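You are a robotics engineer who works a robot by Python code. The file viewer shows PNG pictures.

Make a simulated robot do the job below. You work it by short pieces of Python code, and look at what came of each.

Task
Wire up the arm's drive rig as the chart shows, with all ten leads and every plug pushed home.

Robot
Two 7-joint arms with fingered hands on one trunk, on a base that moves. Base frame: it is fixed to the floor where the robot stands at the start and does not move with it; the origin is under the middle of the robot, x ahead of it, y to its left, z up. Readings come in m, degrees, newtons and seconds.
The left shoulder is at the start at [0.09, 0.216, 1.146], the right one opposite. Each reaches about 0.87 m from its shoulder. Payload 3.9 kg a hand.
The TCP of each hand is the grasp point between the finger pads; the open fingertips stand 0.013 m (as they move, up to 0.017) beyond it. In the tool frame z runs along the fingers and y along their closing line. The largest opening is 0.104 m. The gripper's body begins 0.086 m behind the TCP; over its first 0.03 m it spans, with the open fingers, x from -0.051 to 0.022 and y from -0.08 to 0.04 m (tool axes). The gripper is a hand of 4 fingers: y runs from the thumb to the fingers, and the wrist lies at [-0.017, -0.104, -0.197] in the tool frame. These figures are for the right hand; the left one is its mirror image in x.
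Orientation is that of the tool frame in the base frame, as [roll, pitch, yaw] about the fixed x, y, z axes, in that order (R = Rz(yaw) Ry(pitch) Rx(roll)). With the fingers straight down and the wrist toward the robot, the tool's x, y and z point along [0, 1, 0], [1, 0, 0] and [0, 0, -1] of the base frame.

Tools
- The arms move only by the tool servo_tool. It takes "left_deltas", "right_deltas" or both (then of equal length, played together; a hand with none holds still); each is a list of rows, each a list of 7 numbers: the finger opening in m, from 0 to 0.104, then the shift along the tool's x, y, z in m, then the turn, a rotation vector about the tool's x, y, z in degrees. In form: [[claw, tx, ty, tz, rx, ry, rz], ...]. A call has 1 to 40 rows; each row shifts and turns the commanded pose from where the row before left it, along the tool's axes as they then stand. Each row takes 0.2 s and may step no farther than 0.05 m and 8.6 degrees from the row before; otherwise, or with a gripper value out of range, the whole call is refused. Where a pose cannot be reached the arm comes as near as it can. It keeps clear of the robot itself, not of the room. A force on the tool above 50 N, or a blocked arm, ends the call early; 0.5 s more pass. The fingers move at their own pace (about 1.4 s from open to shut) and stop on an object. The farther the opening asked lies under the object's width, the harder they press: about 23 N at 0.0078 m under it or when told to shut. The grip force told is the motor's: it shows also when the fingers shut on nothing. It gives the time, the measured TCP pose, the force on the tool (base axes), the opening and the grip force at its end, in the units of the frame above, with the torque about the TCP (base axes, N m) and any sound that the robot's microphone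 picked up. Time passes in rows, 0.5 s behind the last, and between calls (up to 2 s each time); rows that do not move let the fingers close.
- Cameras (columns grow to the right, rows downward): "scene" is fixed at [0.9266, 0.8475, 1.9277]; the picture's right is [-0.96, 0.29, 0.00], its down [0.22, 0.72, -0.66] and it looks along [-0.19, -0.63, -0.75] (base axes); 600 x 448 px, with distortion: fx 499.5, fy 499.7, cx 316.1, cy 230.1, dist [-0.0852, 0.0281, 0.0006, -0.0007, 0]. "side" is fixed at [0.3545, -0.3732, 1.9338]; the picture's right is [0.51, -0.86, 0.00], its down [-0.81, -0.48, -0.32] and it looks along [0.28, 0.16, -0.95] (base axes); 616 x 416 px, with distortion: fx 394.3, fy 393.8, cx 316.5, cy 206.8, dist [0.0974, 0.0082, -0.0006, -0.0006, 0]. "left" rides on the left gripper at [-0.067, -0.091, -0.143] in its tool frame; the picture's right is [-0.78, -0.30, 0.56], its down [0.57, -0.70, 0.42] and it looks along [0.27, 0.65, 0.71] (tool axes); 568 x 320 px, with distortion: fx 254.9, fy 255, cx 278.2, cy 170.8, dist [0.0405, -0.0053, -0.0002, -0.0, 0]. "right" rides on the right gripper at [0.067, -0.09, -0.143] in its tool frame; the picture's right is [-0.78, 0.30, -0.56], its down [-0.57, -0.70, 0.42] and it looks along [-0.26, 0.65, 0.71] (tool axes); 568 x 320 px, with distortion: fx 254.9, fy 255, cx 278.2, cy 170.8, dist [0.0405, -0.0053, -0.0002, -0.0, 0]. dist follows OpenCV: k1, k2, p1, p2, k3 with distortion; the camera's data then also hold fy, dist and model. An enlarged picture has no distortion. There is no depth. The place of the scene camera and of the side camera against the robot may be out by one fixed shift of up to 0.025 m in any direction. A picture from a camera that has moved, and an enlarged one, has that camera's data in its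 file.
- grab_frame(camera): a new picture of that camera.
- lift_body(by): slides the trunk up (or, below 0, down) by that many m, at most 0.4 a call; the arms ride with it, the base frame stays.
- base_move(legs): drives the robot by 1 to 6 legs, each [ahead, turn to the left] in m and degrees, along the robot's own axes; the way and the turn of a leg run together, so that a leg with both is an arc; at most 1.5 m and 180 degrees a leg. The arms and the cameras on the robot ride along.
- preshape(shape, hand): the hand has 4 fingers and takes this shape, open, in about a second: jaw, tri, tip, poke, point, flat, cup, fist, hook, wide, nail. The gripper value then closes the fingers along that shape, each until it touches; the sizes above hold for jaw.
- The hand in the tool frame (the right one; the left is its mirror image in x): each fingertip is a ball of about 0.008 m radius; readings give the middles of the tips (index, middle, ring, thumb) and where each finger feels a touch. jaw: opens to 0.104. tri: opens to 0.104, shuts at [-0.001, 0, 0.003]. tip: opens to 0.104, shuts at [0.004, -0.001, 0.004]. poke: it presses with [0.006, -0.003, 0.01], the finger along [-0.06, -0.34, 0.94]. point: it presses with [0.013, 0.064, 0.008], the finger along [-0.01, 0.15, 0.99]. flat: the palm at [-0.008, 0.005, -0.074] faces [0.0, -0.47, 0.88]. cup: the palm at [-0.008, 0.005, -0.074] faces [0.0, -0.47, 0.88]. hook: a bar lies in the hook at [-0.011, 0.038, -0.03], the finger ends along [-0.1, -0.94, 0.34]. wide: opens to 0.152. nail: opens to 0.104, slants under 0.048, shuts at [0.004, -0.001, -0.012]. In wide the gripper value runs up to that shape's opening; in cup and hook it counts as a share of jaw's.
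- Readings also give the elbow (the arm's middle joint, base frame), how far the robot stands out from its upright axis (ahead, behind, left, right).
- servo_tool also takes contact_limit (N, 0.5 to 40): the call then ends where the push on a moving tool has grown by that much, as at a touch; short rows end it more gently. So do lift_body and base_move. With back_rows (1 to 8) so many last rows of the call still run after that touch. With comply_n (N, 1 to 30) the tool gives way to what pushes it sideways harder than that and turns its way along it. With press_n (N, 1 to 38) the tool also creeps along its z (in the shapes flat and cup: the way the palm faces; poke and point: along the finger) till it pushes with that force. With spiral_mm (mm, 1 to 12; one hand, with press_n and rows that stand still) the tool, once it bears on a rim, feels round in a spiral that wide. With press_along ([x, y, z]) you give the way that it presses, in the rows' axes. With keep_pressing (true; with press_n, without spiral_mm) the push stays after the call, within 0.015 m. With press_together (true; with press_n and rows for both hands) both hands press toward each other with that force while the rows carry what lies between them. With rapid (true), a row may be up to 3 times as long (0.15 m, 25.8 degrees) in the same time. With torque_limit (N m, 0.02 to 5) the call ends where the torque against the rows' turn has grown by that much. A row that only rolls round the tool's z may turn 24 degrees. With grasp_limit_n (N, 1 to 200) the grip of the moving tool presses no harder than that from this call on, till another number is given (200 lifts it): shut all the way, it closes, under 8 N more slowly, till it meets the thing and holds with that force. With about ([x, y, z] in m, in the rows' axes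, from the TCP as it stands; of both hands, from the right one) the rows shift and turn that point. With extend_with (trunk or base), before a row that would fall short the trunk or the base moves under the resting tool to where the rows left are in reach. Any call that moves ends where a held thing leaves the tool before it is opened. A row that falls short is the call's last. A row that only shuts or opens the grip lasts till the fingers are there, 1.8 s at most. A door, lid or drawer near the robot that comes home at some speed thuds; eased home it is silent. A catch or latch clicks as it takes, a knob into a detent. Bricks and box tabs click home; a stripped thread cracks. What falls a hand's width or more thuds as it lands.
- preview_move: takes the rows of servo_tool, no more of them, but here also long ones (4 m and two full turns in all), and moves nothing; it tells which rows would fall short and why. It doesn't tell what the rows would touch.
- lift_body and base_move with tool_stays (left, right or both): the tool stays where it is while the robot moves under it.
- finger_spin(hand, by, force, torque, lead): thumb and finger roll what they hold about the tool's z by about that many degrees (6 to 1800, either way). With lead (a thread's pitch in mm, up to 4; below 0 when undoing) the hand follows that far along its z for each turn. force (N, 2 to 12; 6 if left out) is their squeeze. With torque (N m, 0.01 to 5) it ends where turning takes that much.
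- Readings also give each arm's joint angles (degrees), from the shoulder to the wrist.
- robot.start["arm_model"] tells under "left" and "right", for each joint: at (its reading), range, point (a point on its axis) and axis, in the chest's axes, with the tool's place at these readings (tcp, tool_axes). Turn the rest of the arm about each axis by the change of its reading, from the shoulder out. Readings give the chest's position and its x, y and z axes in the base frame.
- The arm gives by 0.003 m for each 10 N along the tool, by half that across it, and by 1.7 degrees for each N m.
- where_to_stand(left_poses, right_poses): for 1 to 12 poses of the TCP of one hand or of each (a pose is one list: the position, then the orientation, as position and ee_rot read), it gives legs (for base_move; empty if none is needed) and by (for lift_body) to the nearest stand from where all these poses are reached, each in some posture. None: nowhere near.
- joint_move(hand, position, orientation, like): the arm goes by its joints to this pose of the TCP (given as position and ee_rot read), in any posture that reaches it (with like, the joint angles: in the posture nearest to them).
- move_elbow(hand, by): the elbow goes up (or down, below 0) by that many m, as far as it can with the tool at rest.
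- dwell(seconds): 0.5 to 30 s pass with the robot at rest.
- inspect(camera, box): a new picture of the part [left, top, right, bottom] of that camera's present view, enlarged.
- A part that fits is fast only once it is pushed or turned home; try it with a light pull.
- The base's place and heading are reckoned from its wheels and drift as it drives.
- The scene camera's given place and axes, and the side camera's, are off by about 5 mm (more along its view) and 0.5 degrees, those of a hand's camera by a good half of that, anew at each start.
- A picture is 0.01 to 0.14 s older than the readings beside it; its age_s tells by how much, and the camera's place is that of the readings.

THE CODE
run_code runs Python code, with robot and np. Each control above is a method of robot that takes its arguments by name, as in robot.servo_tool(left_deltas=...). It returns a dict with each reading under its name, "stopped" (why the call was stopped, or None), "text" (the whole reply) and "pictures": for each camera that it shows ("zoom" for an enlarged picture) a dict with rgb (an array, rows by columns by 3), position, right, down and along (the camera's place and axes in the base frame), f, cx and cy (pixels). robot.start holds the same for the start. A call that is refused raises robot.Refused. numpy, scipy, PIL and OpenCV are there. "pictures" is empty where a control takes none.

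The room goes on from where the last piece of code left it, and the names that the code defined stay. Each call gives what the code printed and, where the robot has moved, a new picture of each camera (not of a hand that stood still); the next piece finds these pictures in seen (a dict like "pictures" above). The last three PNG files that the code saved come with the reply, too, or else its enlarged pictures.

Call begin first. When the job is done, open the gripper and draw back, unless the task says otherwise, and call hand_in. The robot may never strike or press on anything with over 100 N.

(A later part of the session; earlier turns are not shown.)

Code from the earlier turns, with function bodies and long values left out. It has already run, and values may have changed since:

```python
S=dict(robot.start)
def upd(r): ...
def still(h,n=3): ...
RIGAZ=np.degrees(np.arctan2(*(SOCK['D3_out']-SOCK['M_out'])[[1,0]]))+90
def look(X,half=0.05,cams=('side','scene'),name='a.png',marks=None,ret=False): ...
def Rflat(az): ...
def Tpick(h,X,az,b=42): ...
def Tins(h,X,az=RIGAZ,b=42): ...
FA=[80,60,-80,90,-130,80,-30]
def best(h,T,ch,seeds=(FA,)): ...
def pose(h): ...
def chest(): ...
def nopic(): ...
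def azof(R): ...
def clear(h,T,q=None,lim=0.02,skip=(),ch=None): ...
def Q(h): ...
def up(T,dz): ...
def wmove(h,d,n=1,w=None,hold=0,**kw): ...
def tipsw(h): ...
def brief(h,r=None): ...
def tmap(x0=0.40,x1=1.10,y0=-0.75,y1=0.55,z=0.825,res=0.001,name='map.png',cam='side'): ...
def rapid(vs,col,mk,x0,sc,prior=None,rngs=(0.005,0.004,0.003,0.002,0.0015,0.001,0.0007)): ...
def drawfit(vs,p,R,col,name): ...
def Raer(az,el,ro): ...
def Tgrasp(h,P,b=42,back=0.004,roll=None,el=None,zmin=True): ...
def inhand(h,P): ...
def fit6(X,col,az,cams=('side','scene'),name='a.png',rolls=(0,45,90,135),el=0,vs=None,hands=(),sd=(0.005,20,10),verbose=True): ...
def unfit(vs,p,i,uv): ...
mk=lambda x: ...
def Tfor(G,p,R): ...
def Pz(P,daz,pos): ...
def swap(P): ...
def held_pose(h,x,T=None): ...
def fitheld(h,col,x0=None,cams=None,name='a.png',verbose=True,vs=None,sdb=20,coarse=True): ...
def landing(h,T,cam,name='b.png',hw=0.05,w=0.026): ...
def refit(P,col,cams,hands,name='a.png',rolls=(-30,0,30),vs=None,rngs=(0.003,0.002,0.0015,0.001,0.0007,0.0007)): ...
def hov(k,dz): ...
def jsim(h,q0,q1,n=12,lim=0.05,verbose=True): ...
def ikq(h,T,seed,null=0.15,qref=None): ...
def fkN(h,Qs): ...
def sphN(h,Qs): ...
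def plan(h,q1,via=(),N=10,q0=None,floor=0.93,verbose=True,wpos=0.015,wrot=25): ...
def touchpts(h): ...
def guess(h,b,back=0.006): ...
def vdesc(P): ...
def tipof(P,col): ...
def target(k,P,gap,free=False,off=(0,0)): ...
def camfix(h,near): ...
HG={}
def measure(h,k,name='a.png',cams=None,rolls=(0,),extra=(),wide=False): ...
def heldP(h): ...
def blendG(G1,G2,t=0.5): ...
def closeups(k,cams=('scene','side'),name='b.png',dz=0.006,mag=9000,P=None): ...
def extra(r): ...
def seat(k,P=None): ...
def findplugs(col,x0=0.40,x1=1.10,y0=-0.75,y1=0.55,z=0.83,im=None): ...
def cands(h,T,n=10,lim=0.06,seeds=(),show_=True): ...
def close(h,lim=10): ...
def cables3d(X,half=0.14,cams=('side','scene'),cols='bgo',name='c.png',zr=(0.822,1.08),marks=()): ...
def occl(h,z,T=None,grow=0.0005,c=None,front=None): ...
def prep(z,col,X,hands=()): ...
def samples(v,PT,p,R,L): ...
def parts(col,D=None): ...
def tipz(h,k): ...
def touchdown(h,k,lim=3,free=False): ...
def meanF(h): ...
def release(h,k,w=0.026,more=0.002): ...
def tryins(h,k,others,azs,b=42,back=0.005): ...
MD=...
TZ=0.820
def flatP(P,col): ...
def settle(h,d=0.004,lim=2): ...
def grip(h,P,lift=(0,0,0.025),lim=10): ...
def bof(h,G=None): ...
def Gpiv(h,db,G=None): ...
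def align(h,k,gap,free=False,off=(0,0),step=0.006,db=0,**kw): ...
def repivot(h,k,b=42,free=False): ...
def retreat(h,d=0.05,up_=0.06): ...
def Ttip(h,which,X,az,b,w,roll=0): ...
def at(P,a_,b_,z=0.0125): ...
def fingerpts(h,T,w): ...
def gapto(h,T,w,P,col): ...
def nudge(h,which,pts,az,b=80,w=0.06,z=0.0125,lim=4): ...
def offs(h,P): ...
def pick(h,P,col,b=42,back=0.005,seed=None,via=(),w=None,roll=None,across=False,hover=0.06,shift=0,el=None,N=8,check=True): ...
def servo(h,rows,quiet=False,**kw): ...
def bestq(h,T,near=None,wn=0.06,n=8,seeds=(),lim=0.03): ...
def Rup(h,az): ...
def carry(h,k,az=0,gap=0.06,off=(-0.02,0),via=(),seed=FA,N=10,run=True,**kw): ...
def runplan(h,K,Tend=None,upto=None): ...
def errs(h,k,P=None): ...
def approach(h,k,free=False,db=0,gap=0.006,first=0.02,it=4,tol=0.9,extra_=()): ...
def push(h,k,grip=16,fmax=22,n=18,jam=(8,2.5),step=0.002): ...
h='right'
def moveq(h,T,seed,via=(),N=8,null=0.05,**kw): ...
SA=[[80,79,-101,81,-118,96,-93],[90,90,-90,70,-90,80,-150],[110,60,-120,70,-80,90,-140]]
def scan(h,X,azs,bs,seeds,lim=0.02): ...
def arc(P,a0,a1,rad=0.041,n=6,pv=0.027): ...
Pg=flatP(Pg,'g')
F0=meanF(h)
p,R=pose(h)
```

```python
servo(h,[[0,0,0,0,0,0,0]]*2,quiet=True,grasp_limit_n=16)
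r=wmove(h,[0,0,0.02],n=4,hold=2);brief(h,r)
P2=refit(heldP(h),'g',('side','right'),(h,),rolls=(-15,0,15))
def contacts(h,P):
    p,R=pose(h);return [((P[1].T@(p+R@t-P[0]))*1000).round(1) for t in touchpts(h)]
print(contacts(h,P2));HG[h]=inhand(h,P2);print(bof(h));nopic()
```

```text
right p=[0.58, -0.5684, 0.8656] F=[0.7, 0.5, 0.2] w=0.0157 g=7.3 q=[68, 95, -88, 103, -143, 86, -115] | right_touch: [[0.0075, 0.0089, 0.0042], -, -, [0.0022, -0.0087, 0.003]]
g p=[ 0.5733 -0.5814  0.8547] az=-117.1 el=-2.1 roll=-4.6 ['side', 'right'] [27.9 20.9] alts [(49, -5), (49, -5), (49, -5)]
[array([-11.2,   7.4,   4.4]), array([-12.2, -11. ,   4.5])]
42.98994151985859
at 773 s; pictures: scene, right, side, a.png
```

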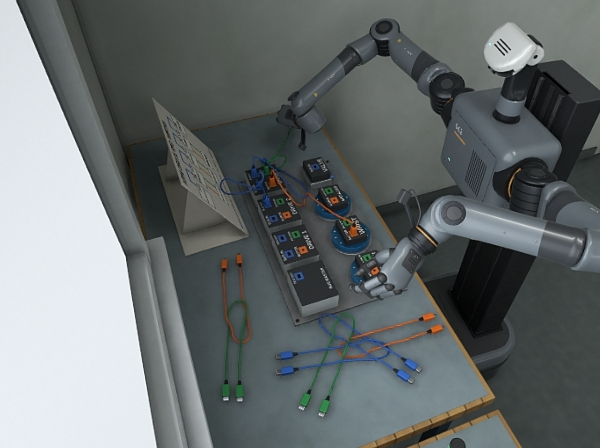

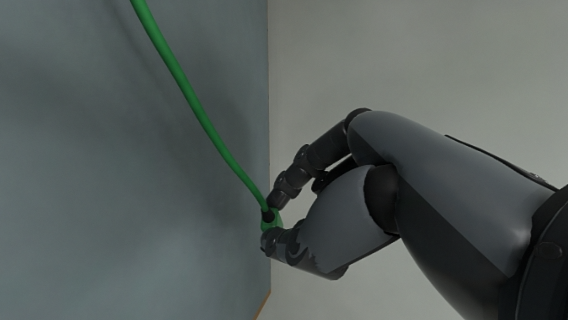

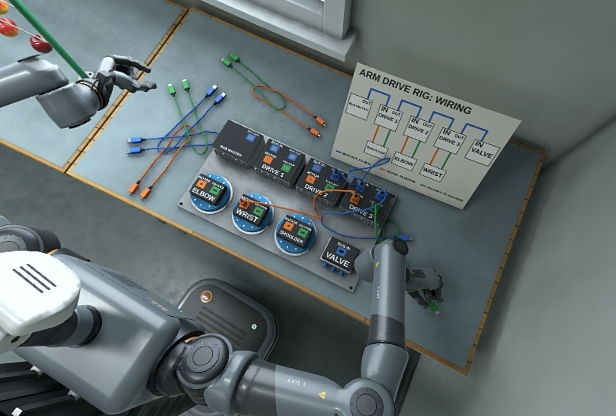

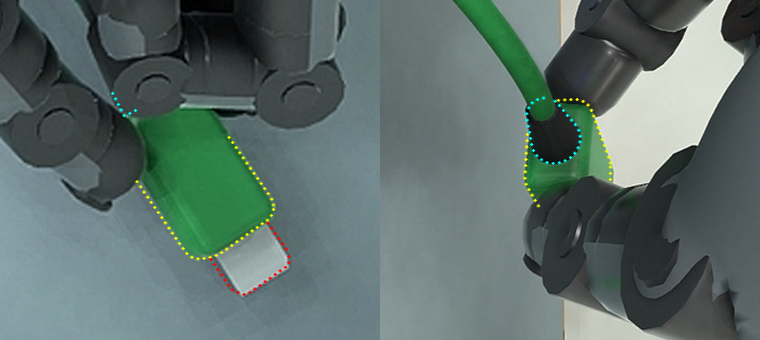

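```python
r=wmove(h,[0,0.01,0.08],n=8,contact_limit=4);brief(h,r)
k='WR_enc'
carry(h,k,az=0,gap=0.075,off=(-0.01,-0.01),via=[(0.56,-0.48,0.99),(0.55,-0.33,1.01),(0.55,-0.17,1.01)],seed=[122,27,-112,114,-93,89,40],N=12,run=False)
runplan(h,carry.K,upto=8);still(h)
print(touchpts(h),meanF(h))
look([0.66,-0.38,0.90],0.2,cams=('scene','side'),name='a.png');nopic()
```

```text
right p=[0.5798, -0.5594, 0.9457] F=[0.0, -0.6, -0.7] w=0.0157 g=7.4 q=[74, 102, -83, 108, -139, 91, -124] | right_touch: [[0.0065, 0.0088, 0.0037], -, -, [0.002, -0.0086, 0.0032]]
ins q [ 121.   27. -111.  112.  -91.   88.   40.] margin 27
plan cost 3.3 dev mm 2 zdev 2 margin 10 step 16.0 other 0.167 {}
right q [ 112.   89.  -98.  131. -106.  106.  -46.] wanted [ 116.   89. -102.  131. -105.  105.  -46.] 
(array([0.0069, 0.0089, 0.0041]), array([ 0.0007, -0.0083,  0.0031])) [ 0.09 -0.16  0.  ]
at 784 s; pictures: scene, right, side, a.png
```

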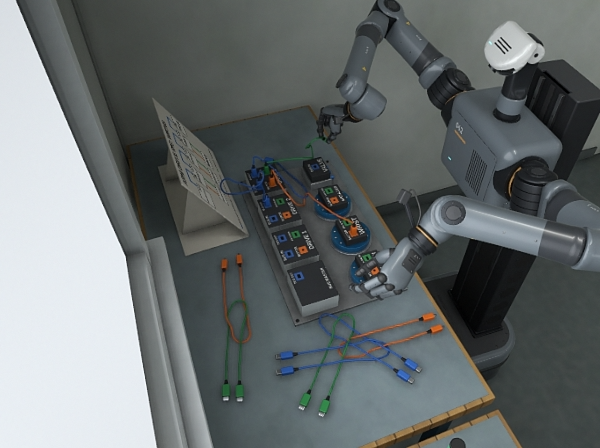

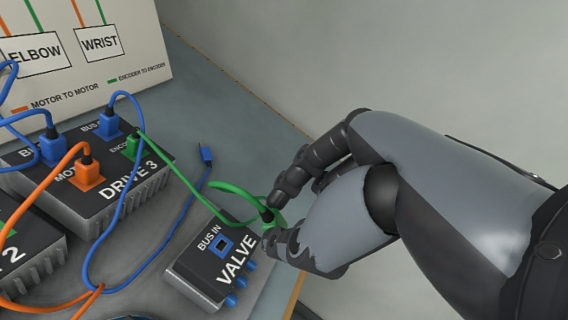

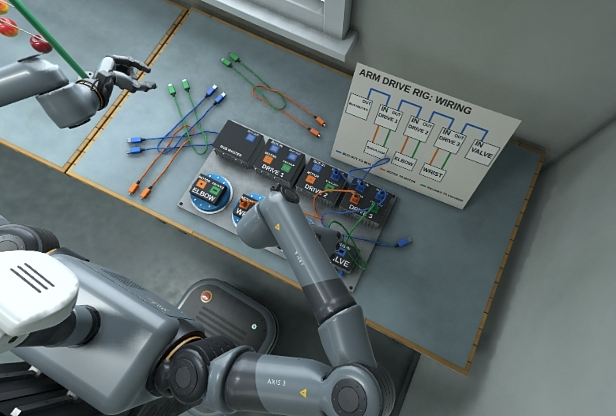

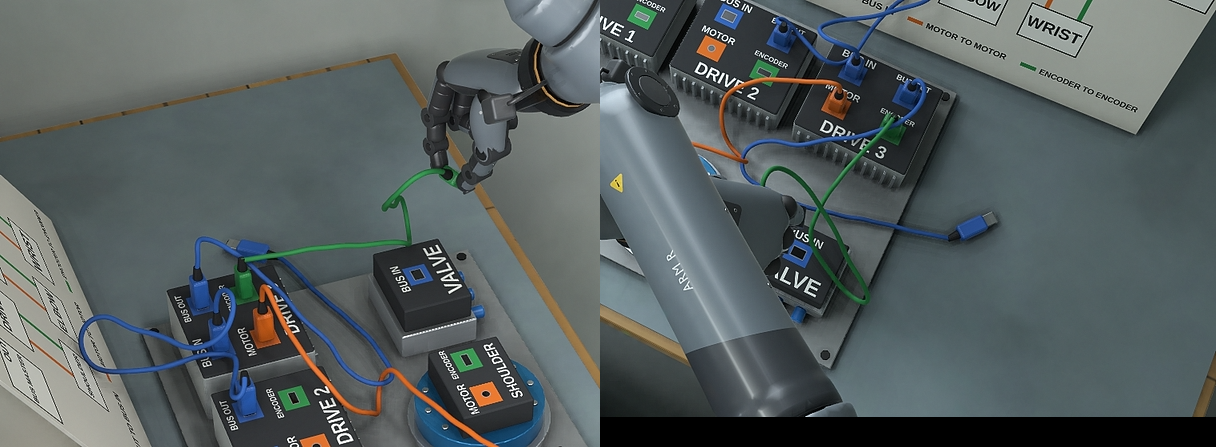

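```python
runplan(h,carry.K[7:],carry.T);still(h);print(touchpts(h),meanF(h))
look([0.64,-0.22,0.90],0.22,cams=('scene','side'),name='b.png');P=measure(h,k,wide=True);print(contacts(h,P));nopic()
```

```text
right q [ 128.   38. -106.  118.  -84.   94.   34.] wanted [ 129.   38. -106.  118.  -84.   94.   33.] 
(array([0.0071, 0.0094, 0.0028]), array([ 0.0024, -0.0091,  0.0029])) [-0.07 -0.02 -0.31]
WR_enc: tip dx -17.0 dy -3.8 dz 76.7 | lean x -11.3 y 3.6 twist -2.1 | b 54 ['right', 'scene'] [24.6 29.2] g 7.7
[array([-10.3,  10.3,   6.5]), array([-9.7, -8.7,  5.7])]
at 790 s; pictures: scene, right, side, b.png, a.png
```

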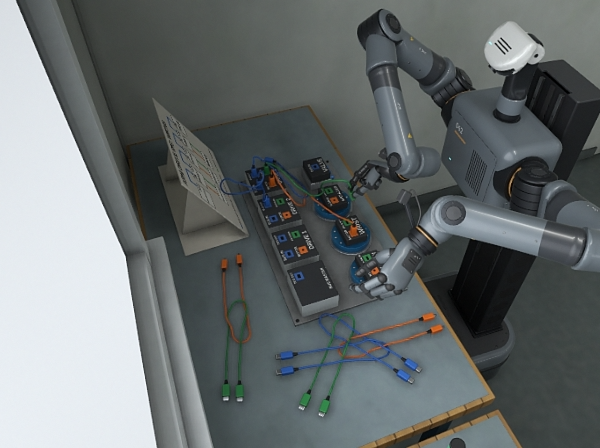

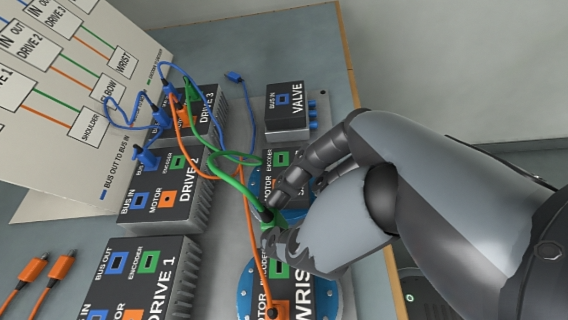

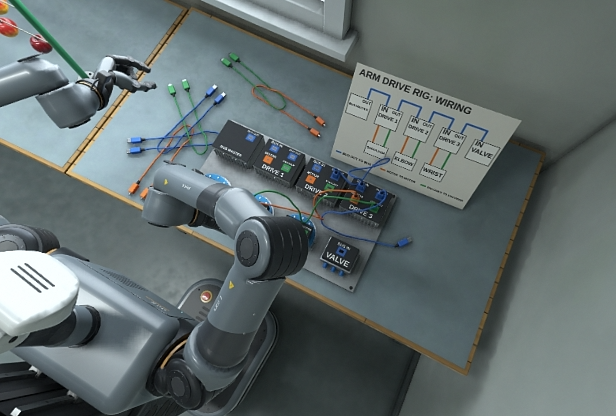

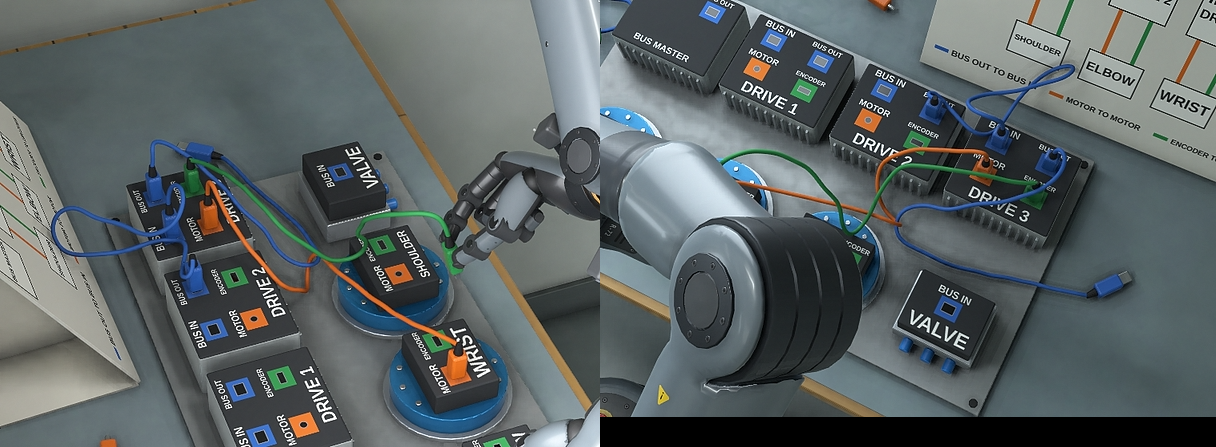

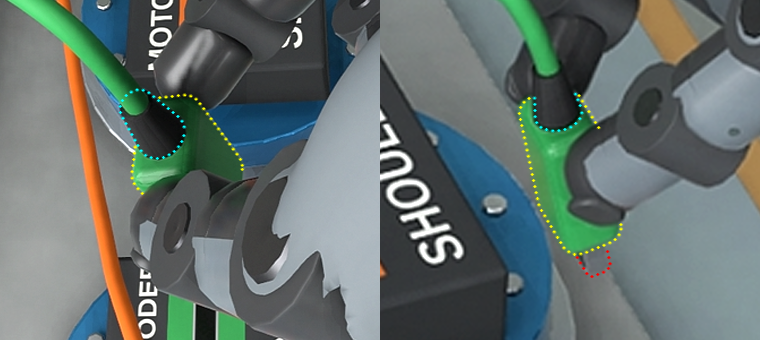

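```python
ok=approach(h,k,db=3)
print(ok,contacts(h,measure.P))
if ok:touchdown(h,k)
closeups(k,cams=('scene','right'));nopic()
```

```text
WR_enc: tip dx 0.5 dy -1.0 dz 18.9 | lean x -2.1 y -0.2 twist 1.4 | b 54 ['right', 'scene'] [26.4 30.2] g 6.9
WR_enc: tip dx 0.1 dy 0.9 dz 7.5 | lean x -3.1 y -0.6 twist -0.2 | b 54 ['right', 'scene'] [25.3 22.1] g 7.2
WR_enc: tip dx -1.3 dy -1.7 dz 5.2 | lean x -4.0 y -1.5 twist 0.6 | b 54 ['right', 'scene'] [27.4 21.1] g 7.0
WR_enc: tip dx 0.1 dy -0.9 dz 6.5 | lean x -3.6 y -1.6 twist 1.5 | b 54 ['right', 'scene'] [25.3 21.1] g 7.3
True [array([-11.5,   9.2,   4.9]), array([-10.1,  -9.8,   5.8])]
touch: tip z -0.1 [1.0, 0.9, 0.8] stopped
at 798 s; pictures: scene, right, side, a.png, b.png
```

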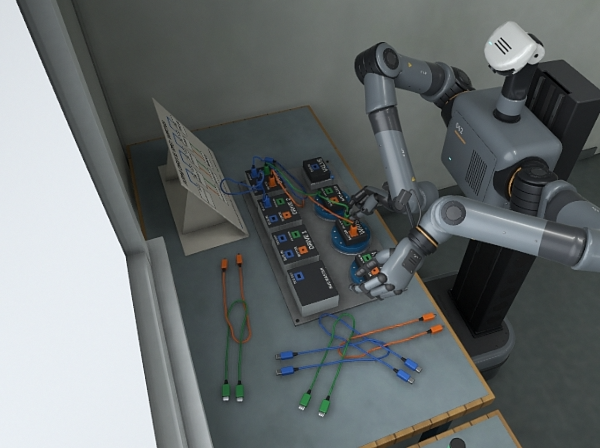

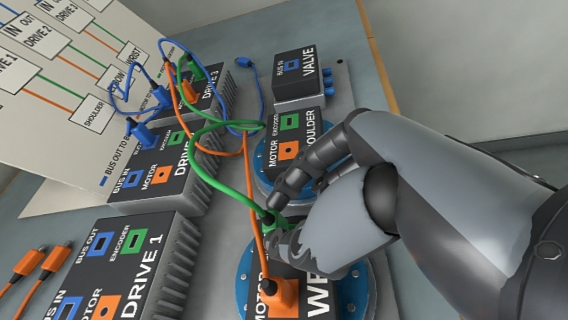

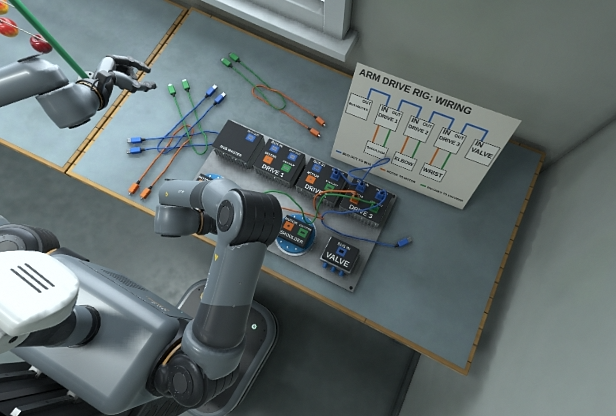

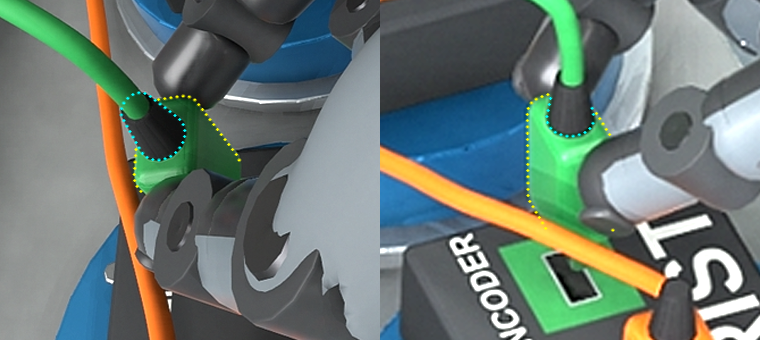

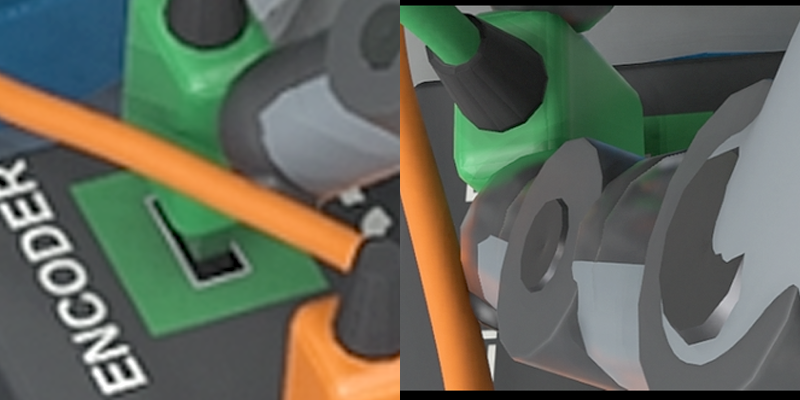

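```python
P=measure(h,k)
t=errs(h,k,P)[0]
r=wmove(h,[0,0.0010,0.0003],n=1,hold=2);print(meanF(h))
r=wmove(h,[0,0,-0.003],n=3,hold=3);print(meanF(h),tipz(h,k))
P=measure(h,k)
closeups(k,cams=('scene','right'));nopic()
```

```text
WR_enc: tip dx -0.2 dy -2.1 dz -1.2 | lean x -2.5 y -6.6 twist 2.8 | b 53 ['right', 'scene'] [21.9 18.3] g 12.7
[-0.04  0.22  1.34]
[-0.78  1.7   6.68] -3.243533093484574
WR_enc: tip dx 0.2 dy -1.5 dz -1.2 | lean x -3.0 y -10.8 twist 3.2 | b 54 ['right', 'scene'] [19.3 19.2] g 16.1
at 800 s; pictures: scene, right, side, a.png, b.png
```

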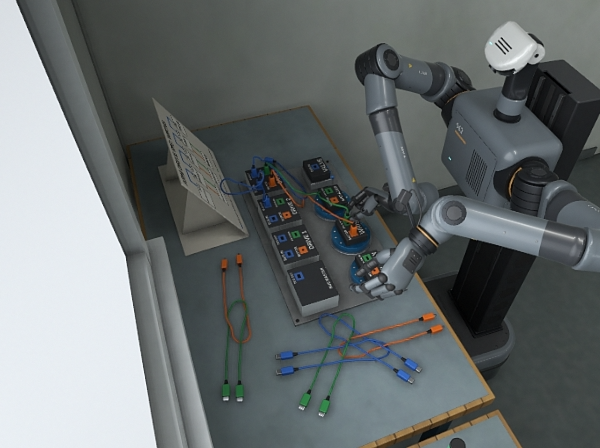

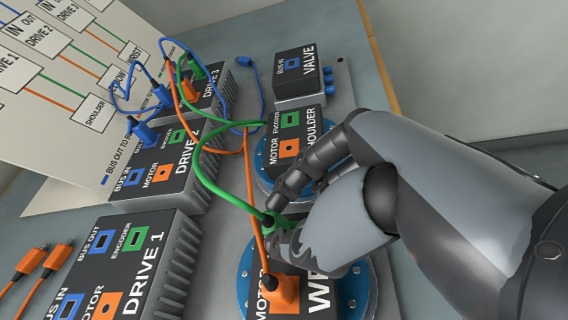

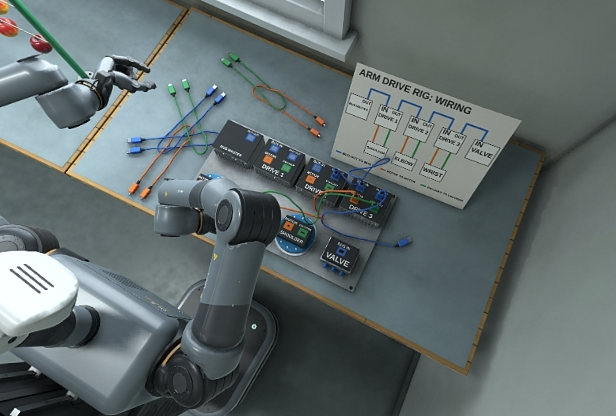

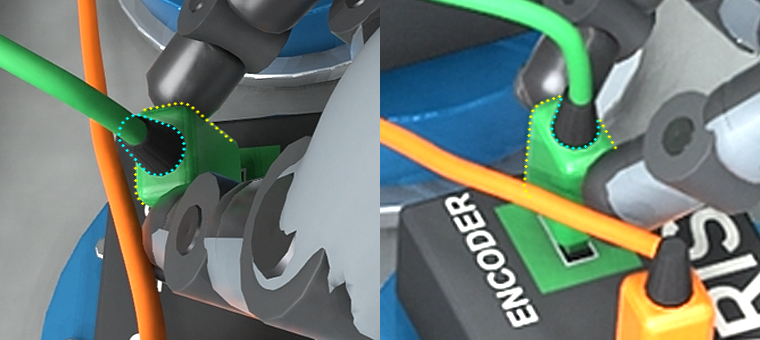

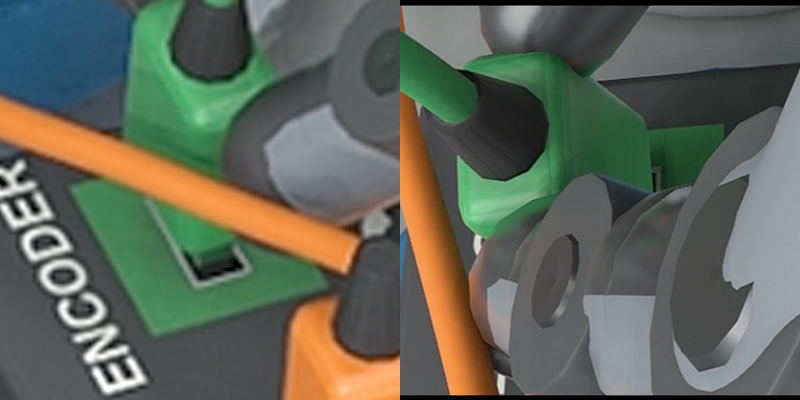

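```python
r=wmove(h,[0,0,0.007],n=4,hold=3);print(meanF(h))
P=measure(h,k);print(contacts(h,P))
align(h,k,0.004,off=(0,0.0008),step=0.002,db=2);still(h,1)
P=measure(h,k);print(contacts(h,P))
closeups(k,cams=('scene','right'));nopic()
```

```text
[ 0.22  0.07 -0.42]
WR_enc: tip dx -0.1 dy -1.4 dz 2.1 | lean x -5.1 y -7.6 twist 5.0 | b 56 ['right', 'scene'] [23.3 17. ] g 7.5
[array([-10.9,   8.8,   4.2]), array([-12.2,  -9. ,   3.8])]
WR_enc: tip dx -0.0 dy 0.4 dz 4.1 | lean x -1.8 y 0.2 twist -0.1 | b 56 ['right', 'scene'] [23.5 19.9] g 7.5
[array([-10.1,   8.8,   6.3]), array([-10.7,  -9.2,   5.4])]
at 803 s; pictures: scene, right, side, a.png, b.png
```

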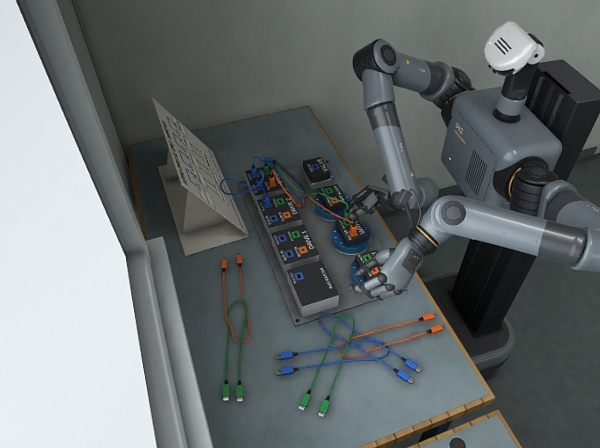

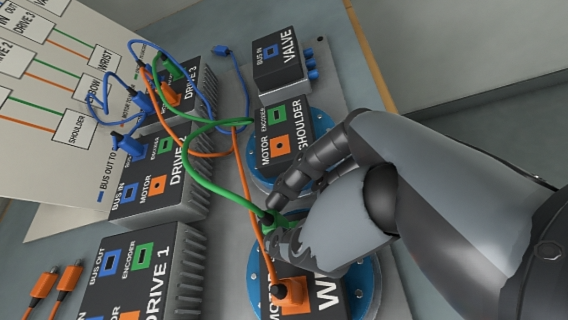

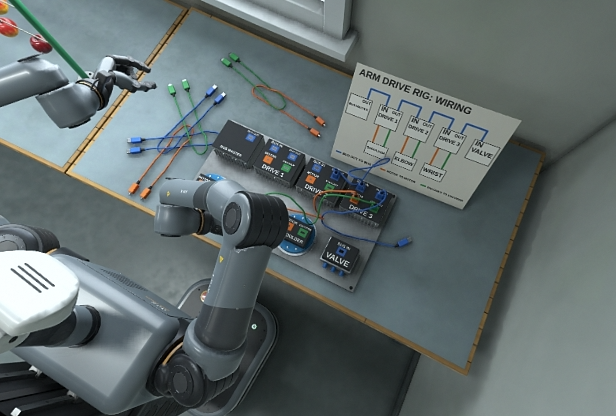

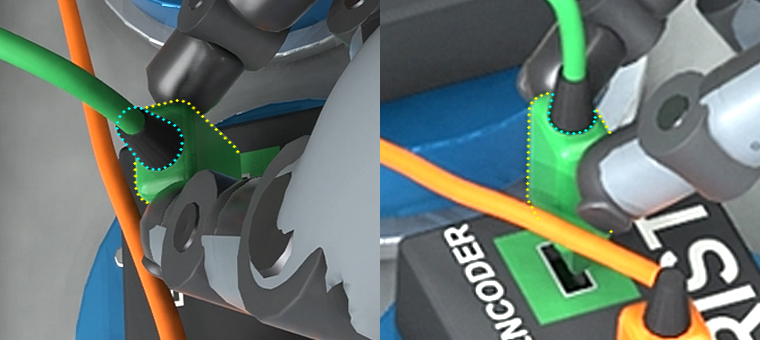

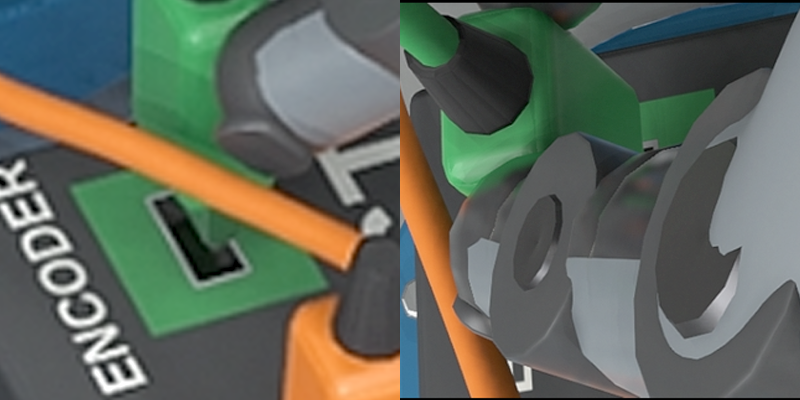

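```python
touchdown(h,k);P=measure(h,k)
closeups(k,cams=('scene','right'));nopic()
```

```text
touch: tip z -2.6 [-0.2, 0.0, 1.7] stopped 
WR_enc: tip dx 0.7 dy 0.2 dz -2.6 | lean x 0.6 y -0.7 twist -0.8 | b 53 ['right', 'scene'] [20.7 17.6] g 12.0
at 806 s; pictures: scene, right, side, a.png, b.png
```

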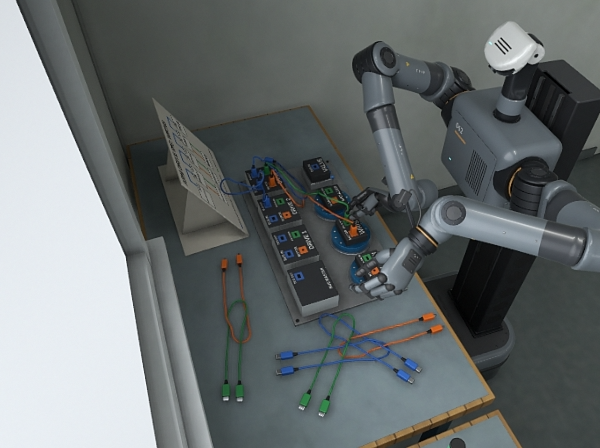

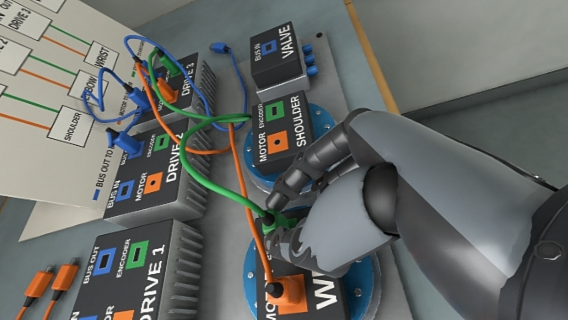

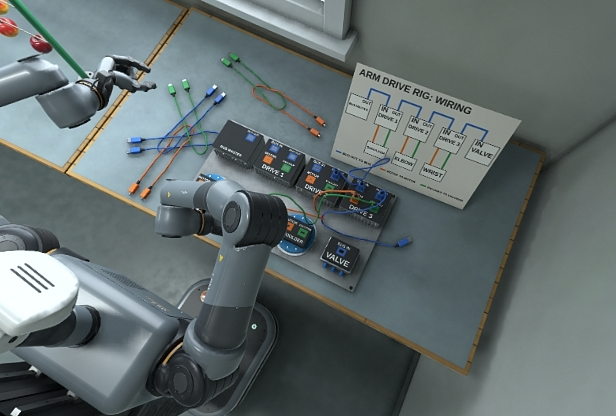

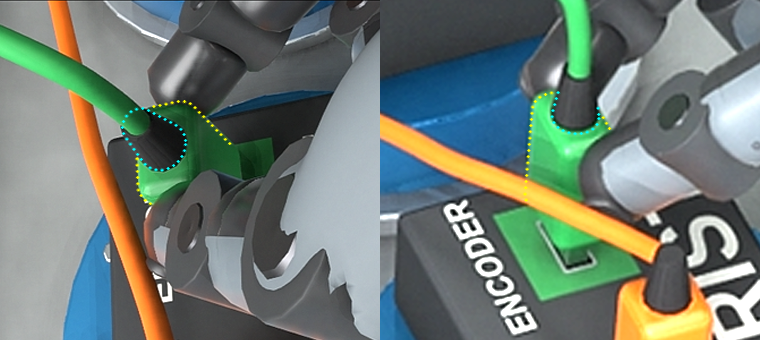

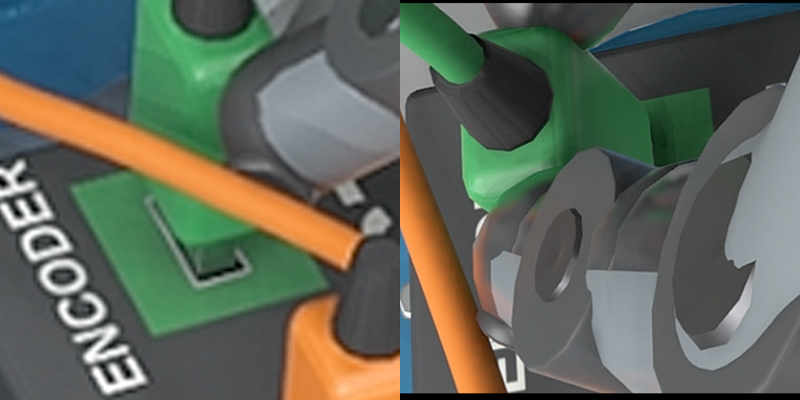

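```python
ok=push(h,k)
if ok:
    release(h,k,w=0.022,more=0.001);r=retreat(h,0.04,0.09);brief(h,r)
else:P=measure(h,k)
closeups(k,cams=('scene','right'));nopic()
```

```text
right p=[0.5453, -0.0468, 0.9062] F=[0.3, 0.0, 10.0] w=0.0095 g=16.1 q=[120, 22, -112, 113, -95, 91, 57] | right_touch: [[0.006, 0.0078, 0.0038], -, -, [0.0003, -0.0092, 0.0033]] | heard: snap
push 2.0mm/5.0N 3.3mm/7.1N 5.2mm/9.1N 7.0mm/12.1N 8.7mm/9.9N heard: snap F [-0.92 -0.17  9.88] g 16.1 
home F [-0.8  -0.48 10.04] depth 10.5 
right p=[0.515, -0.0457, 1.0178] F=[-0.2, -0.1, 0.4] w=0.0242 g=0.1 q=[130, 35, -101, 121, -85, 99, 49]
at 821 s; pictures: scene, right, side, b.png
```

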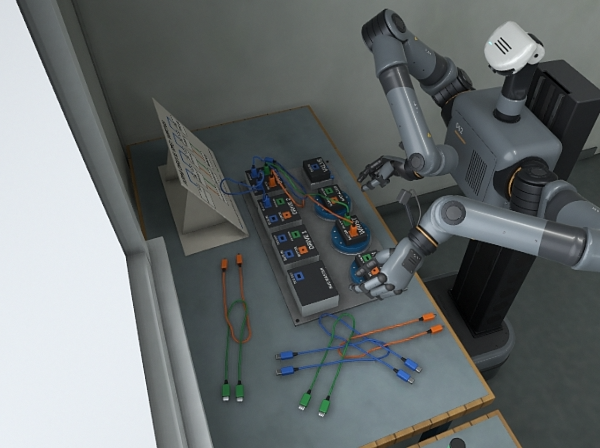

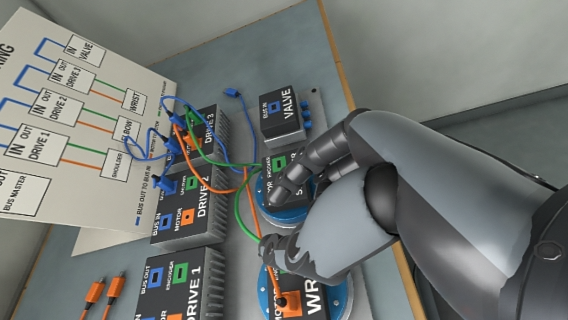

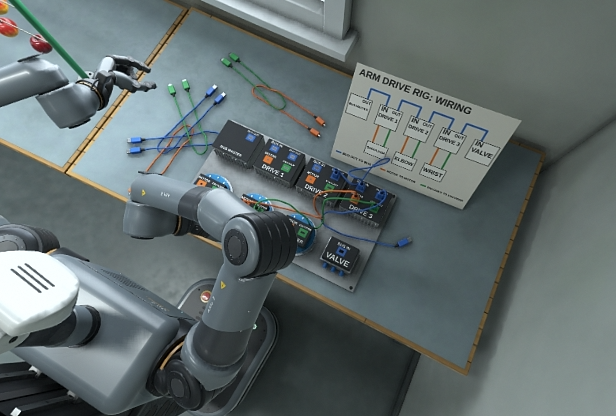

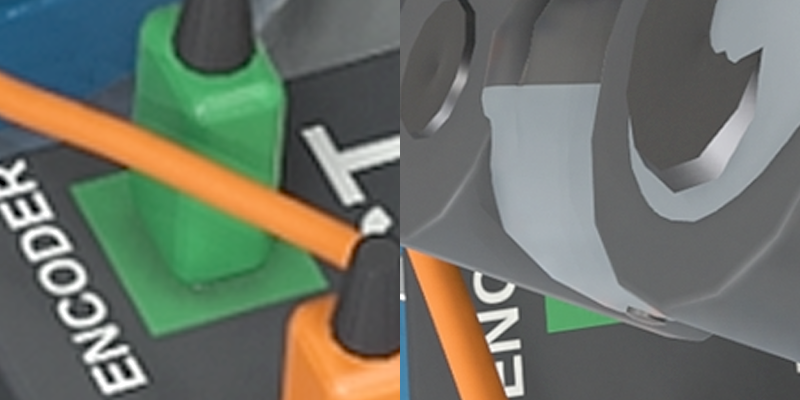

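```python
Xb=findplugs('b',0.6,0.9,-0.72,-0.40);print(Xb)
Pb=fit6(Xb[0],'b',-35,name='a.png',rolls=(0,90))
for b in(42,50):
    T=Tgrasp(h,flatP(Pb,'b'),b=b,back=0.005,roll=-2);print('b',b);cands(h,T,n=10,lim=0.03,seeds=SA)
T=Tins(h,hov('V_in',0.02),RIGAZ,45);print('ins');cands(h,T,n=8,lim=0.03,seeds=[FA,Q(h)]);nopic()
```

```text
[array([ 0.695, -0.443,  0.83 ])]
b p=[ 0.6952 -0.4425  0.8275] az=-34.1 el=0.9 roll=9.8 ['side', 'scene'] [50.7 38.2] coarse 1742 alts [(89, 10), (86, -63)]
b 42
[   9   96  -31  105 -161    9 -158] 3 elbow [ 0.22 -0.51  1.15] [('table', 'iPIP', 23), ('plate', 'cam', 27), ('drives', 'iP', 23)]
[   9   96  -31  105 -160    9 -159] 4 elbow [ 0.22 -0.51  1.15] [('table', 'iPIP', 23), ('plate', 'cam', 27), ('drives', 'iP', 23)]
[   9   96  -31  105 -161    9 -158] 3 elbow [ 0.22 -0.51  1.15] [('table', 'iPIP', 23), ('plate', 'cam', 27), ('drives', 'iP', 23)]
[  -9   41   16   97 -114   36  100] 47 elbow [ 0.17 -0.42  0.91] [('table', 'iPIP', 23), ('plate', 'cam', 27), ('drives', 'iP', 23)]
[ -7  84 -24 100 -42  -7  69] 44 elbow [ 0.19 -0.51  1.08] [('table', 'iPIP', 23), ('plate', 'cam', 27), ('drives', 'iP', 23)]
[-13  66 -10 111  19 -19  -8] 33 elbow [ 0.16 -0.49  1.  ] [('table', 'iPIP', 23), ('plate', 'cam', 27), ('drives', 'iP', 23)]
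b 50
[  68  100  -95  101 -147    3 -158] 14 elbow [ 0.26 -0.5   1.2 ] [('table', 'iPIP', 27), ('drives', 'iP', 23)]
[  68  100  -95  101 -147    3 -158] 14 elbow [ 0.26 -0.5   1.2 ] [('table', 'iPIP', 27), ('drives', 'iP', 23)]
[  68  100  -95  101 -147    3 -158] 14 elbow [ 0.26 -0.5   1.2 ] [('table', 'iPIP', 27), ('drives', 'iP', 23)]
[  1  91 -34 103 -12  -6  51] 41 elbow [ 0.21 -0.51  1.11] [('table', 'iPIP', 27), ('drives', 'iP', 23)]
[-10  71 -10 112  38 -24 -15] 32 elbow [ 0.18 -0.5   1.03] [('table', 'iPIP', 27), ('drives', 'iP', 23)]
[ 107   95 -139  110  157   14  -96] 7 elbow [ 0.29 -0.48  1.24] [('table', 'iPIP', 27), ('drives', 'iP', 23)]
ins
[  66   93  -76  139 -137   93    3] 5 elbow [ 0.29 -0.49  1.19] [('V', 'rPIP', 10)]
[  76   93  -87  139 -136   91    6] 5 elbow [ 0.3  -0.49  1.2 ] [('V', 'rPIP', 10)]
[-10   2 -16 136 -42 -96 114] 8 elbow [ 0.16 -0.23  0.84] [('V', 'rPIP', 10)]
[  37   90  -45  139 -140   98   -3] 5 elbow [ 0.28 -0.5   1.14] [('V', 'rPIP', 10)]
at 821 s; pictures: a.png
```

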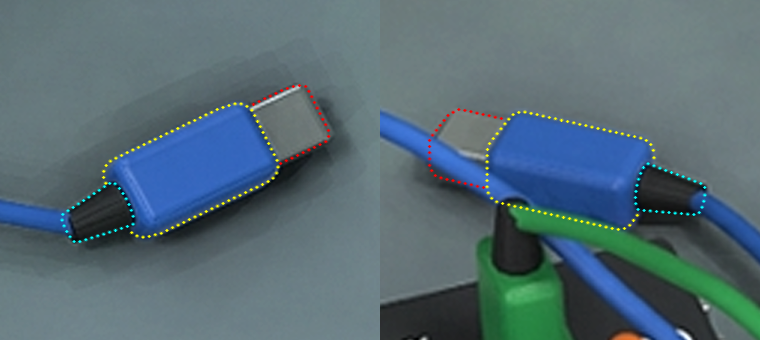

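```python
print(MD['b'],chest())
c0,C0=chest()
Ti=Tins(h,hov('V_in',0.02),RIGAZ,45);Th=up(Ti,0.07)
for dz in(0,0.06,0.12,0.18):
    ch=(c0+[0,0,dz],C0)
    for nm,T in(('ins',Ti),('hov',Th),('pick42',Tgrasp(h,flatP(Pb,'b'),b=42,back=0.005,roll=-2)),('pick48',Tgrasp(h,flatP(Pb,'b'),b=48,back=0.005,roll=-2))):
        m,q=best(h,T,ch,[FA,[66,93,-76,139,-137,93,3],[68,100,-95,101,-147,3,-158],[-7,84,-24,100,-42,-7,69],[60,80,-80,90,-60,10,60]] if 'pick' in nm else [FA,[66,93,-76,139,-137,93,3]])
        print(dz,nm,round(m),None if q is None else q.round())
```

```text
[0.0301 0.0162 0.0141 0.0033 0.012  0.012  0.0085 0.0114 0.0045 0.003 ] (array([0.1124, 0.0005, 1.1267]), array([[ 1.    , -0.0012,  0.    ],
       [ 0.0012,  1.    ,  0.0001],
       [ 0.    , -0.0001,  1.    ]]))
0 ins 5 [  67.   93.  -77.  139. -137.   93.    4.]
0 hov 3 [  67.  100.  -63.  141. -125.   95.   -4.]
0 pick42 46 [ -4.  87. -27.  98. -56.  -6.  86.]
0 pick48 45 [  2.  91. -34.  99. -44.  -3.  82.]
0.06 ins 9 [  65.   86.  -86.  135. -146.   91.   10.]
0.06 hov 4 [  67.   95.  -76.  140. -135.   93.    3.]
0.06 pick42 53 [ -6.  71. -23.  91. -58.  -2.  74.]
0.06 pick48 52 [  0.  78. -32.  92. -47.  -2.  74.]
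0.12 ins 12 [  64.   78.  -94.  128. -152.   89.   17.]
0.12 hov 8 [  65.   88.  -85.  136. -144.   91.    9.]
0.12 pick42 59 [ -7.  54. -18.  83. -49.   2.  48.]
0.12 pick48 61 [ -2.  63. -27.  83. -50.   2.  63.]
0.18 ins 7 [  63.   70. -102.  120. -157.   86.   23.]
0.18 hov 13 [  64.   80.  -93.  130. -151.   89.   16.]
0.18 pick42 60 [ -5.  37. -10.  71. -53.  10.  35.]
0.18 pick48 64 [ -2.  48. -21.  72. -47.   7.  46.]
at 821 s; pictures: none, as the robot has not moved
```

```python
r=upd(robot.lift_body(by=0.07));print(chest()[0],extra(r))
for b in(45,50,55):
    for az in(-34,-45,-60):
        T=Tpick(h,[0.692,-0.44,0.83],az,b);m,q=best(h,T,chest(),[[68,100,-95,101,-147,3,-158],[40,90,-70,90,-140,20,-150]]);print(b,az,round(m),None if q is None else (q.round(),clear(h,T,q,0.025)))
moveq(h,Tpick(h,[0.66,-0.52,1.0],-80,55),[70,100,-90,100,-135,45,-135],via=[(0.54,-0.3,1.08)],N=9)
tmap(0.45,0.95,-0.62,0.15,name='map.png');look([0.66,-0.2,0.90],0.15,cams=('scene',),name='b.png')
Pb=refit(Pb,'b',('side','scene','right'),(h,),rolls=(-10,0,45,80));nopic()
```

```text
[ 0.1127 -0.0007  1.1969] 
45 -34 2 (array([   9.,   85.,  -34.,   96., -162.,    5., -164.]), [('drives', 'iP', 24)])
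45 -45 -99 None
45 -60 -99 None
50 -34 9 (array([  26.,   90.,  -54.,   94., -155.,    2., -160.]), [('drives', 'iP', 25)])
50 -45 0 (array([  18.,   86.,  -42.,  100., -164.,   19., -150.]), [('drives', 'iP', 21), ('V', 'cam', 4)])
50 -60 -99 None
55 -34 14 (array([  51.,   92.,  -83.,   92., -150.,   -2., -155.]), [])
55 -45 10 (array([  33.,   90.,  -59.,   97., -154.,   14., -150.]), [('drives', 'iP', 23), ('V', 'cam', 15)])
55 -60 2 (array([  36.,   87.,  -61.,  101., -162.,   34., -134.]), [('drives', 'iMCP', 18), ('V', 'cam', 4)])
plan cost 7.9 dev mm 8 zdev 10 margin 10 step 24.0 other 0.167 {}
right q [  69.  109.  -80.  108. -134.   47. -143.] wanted [  63.  108.  -74.  108. -134.   47. -143.] 
b p=[ 0.6934 -0.4417  0.8268] az=-34.5 el=0.3 roll=2.9 ['side', 'scene', 'right'] [ 9.  17.6 53.1] alts [(80, 3), (79, 3), (73, 78), (73, 78)]
at 833 s; pictures: scene, right, left, side, map.png, b.png, a.png
```

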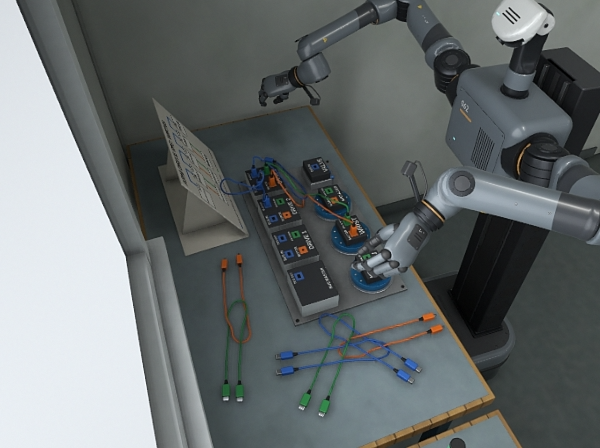

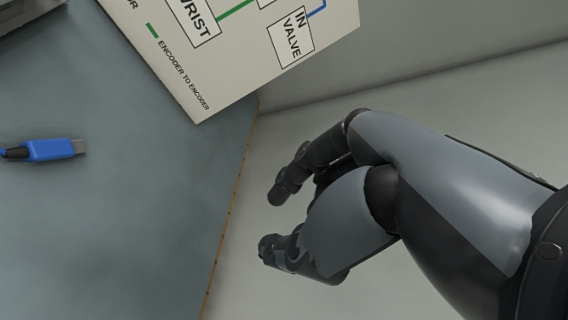

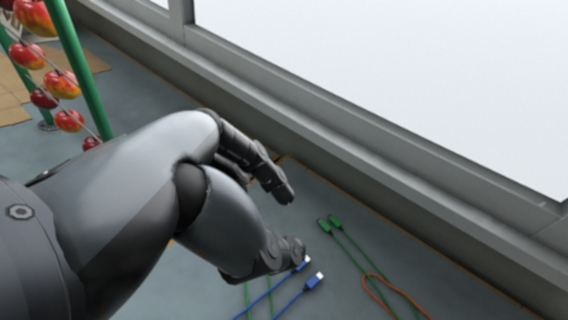

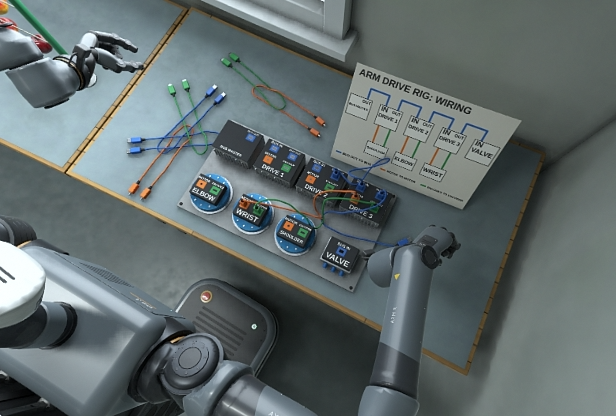

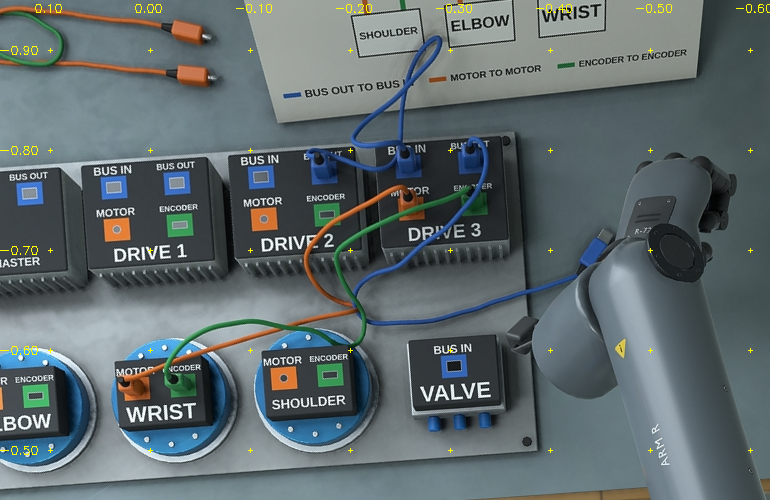

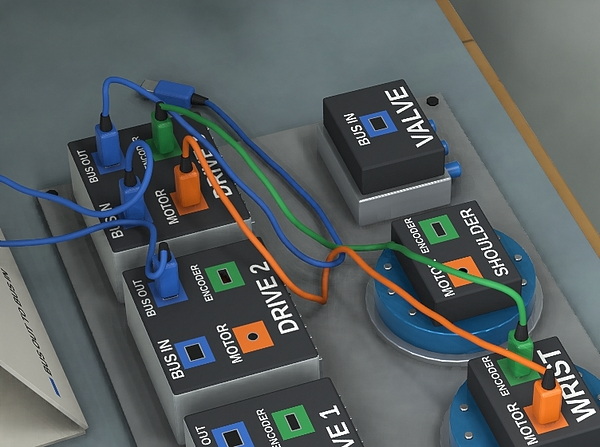

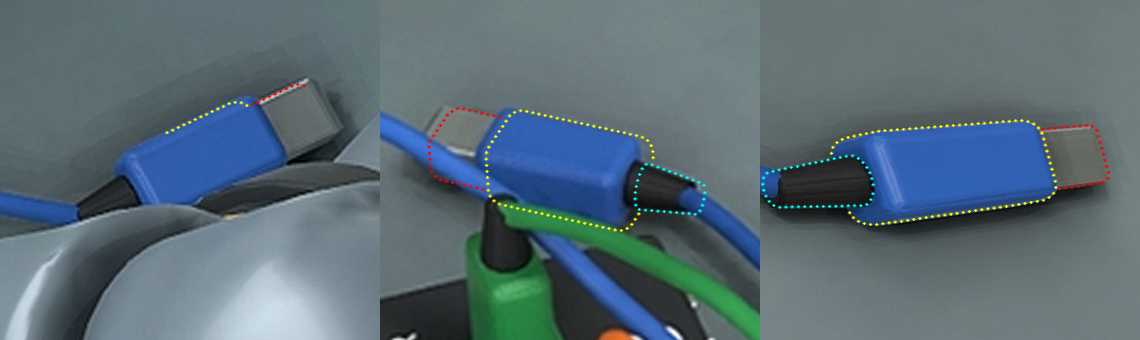

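```python
def whichside(P,col,cams,hands,name='a.png'):
    vs=[prep(z,col,P[0],hands) for z in look(P[0],0.035,cams=cams,name=None) if z is not None];az=azof(P[1]);out=[]
    for v in vs:
        row=[]
        for ro,zz in((0,MD[col][2]/2),(90,MD[col][1]/2)):
            mk=lambda x:(np.r_[P[0][:2]+x[:2],TZ+zz+x[2]*0.1],Raer(az+x[3],x[4]*0.1,ro+x[5]*0.1))
            y,s,sv=rapid([v],col,mk,np.zeros(6),np.array([.001,.001,.001,4,4,4]),lambda x:np.r_[x[:2]/0.01,x[2]/0.001,x[3]/20,x[4:]/3],rngs=(0.003,0.002,0.0015,0.001,0.0007,0.0007))
            row.append((ro,round(s,1),mk(y)[0].round(4),round(az+y[3],1)));out.append((v,mk(y)))
        print(v['z']['cam'],row)
    return out
o=whichside(Pb,'b',('right','scene','side'),(h,))
drawfit([o[0][0]],*o[0][1],'b','a.png');drawfit([o[1][0]],*o[1][1],'b','b.png');nopic()
```

```text
right [(0, np.float64(53.6), array([ 0.6932, -0.4417,  0.827 ]), np.float64(-34.6)), (90, np.float64(25.0), array([ 0.6923, -0.4418,  0.8281]), np.float64(-36.3))]
scene [(0, np.float64(32.0), array([ 0.6951, -0.4426,  0.827 ]), np.float64(-34.5)), (90, np.float64(29.6), array([ 0.6952, -0.4411,  0.8281]), np.float64(-34.4))]
side [(0, np.float64(13.1), array([ 0.6953, -0.4427,  0.8271]), np.float64(-34.7)), (90, np.float64(12.7), array([ 0.695 , -0.4417,  0.8281]), np.float64(-33.2))]
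at 833 s; pictures: a.png, b.png
```

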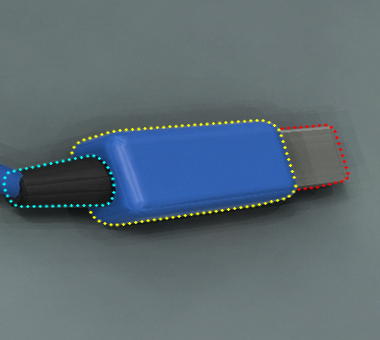

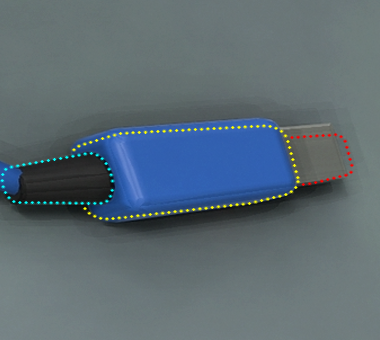

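```python
Pb=(np.array([0.694,-0.442,TZ+0.007]),Rflat(-34.5))
T=pick(h,Pb,'b',b=55,back=0.005,seed=[51,92,-83,92,-150,-2,-155],N=5,hover=0.05)
brief(h)
look(Pb[0],0.04,cams=('scene','right'),name='a.png');nopic()
```

```text
plan cost 5.5 dev mm 2 zdev 1 margin 16 step 10.0 other 0.495 {}
right q [  88.   96. -120.   97. -141.   -1. -158.] wanted [  88.   96. -119.   98. -148.   -0. -151.] 
at [ 0.9  0.6 -0. ] tips z [0.8312 0.8304]
tips z [0.8315 0.8311]
plug centre from pinch: ahead 5.4 left 1.3 up -4.4
right p=[0.6934, -0.4381, 0.8363] F=[1.1, 0.1, 1.9] w=0.0234 g=0.2 q=[58, 92, -91, 92, -139, -1, -166]
at 844 s; pictures: scene, right, side, a.png
```

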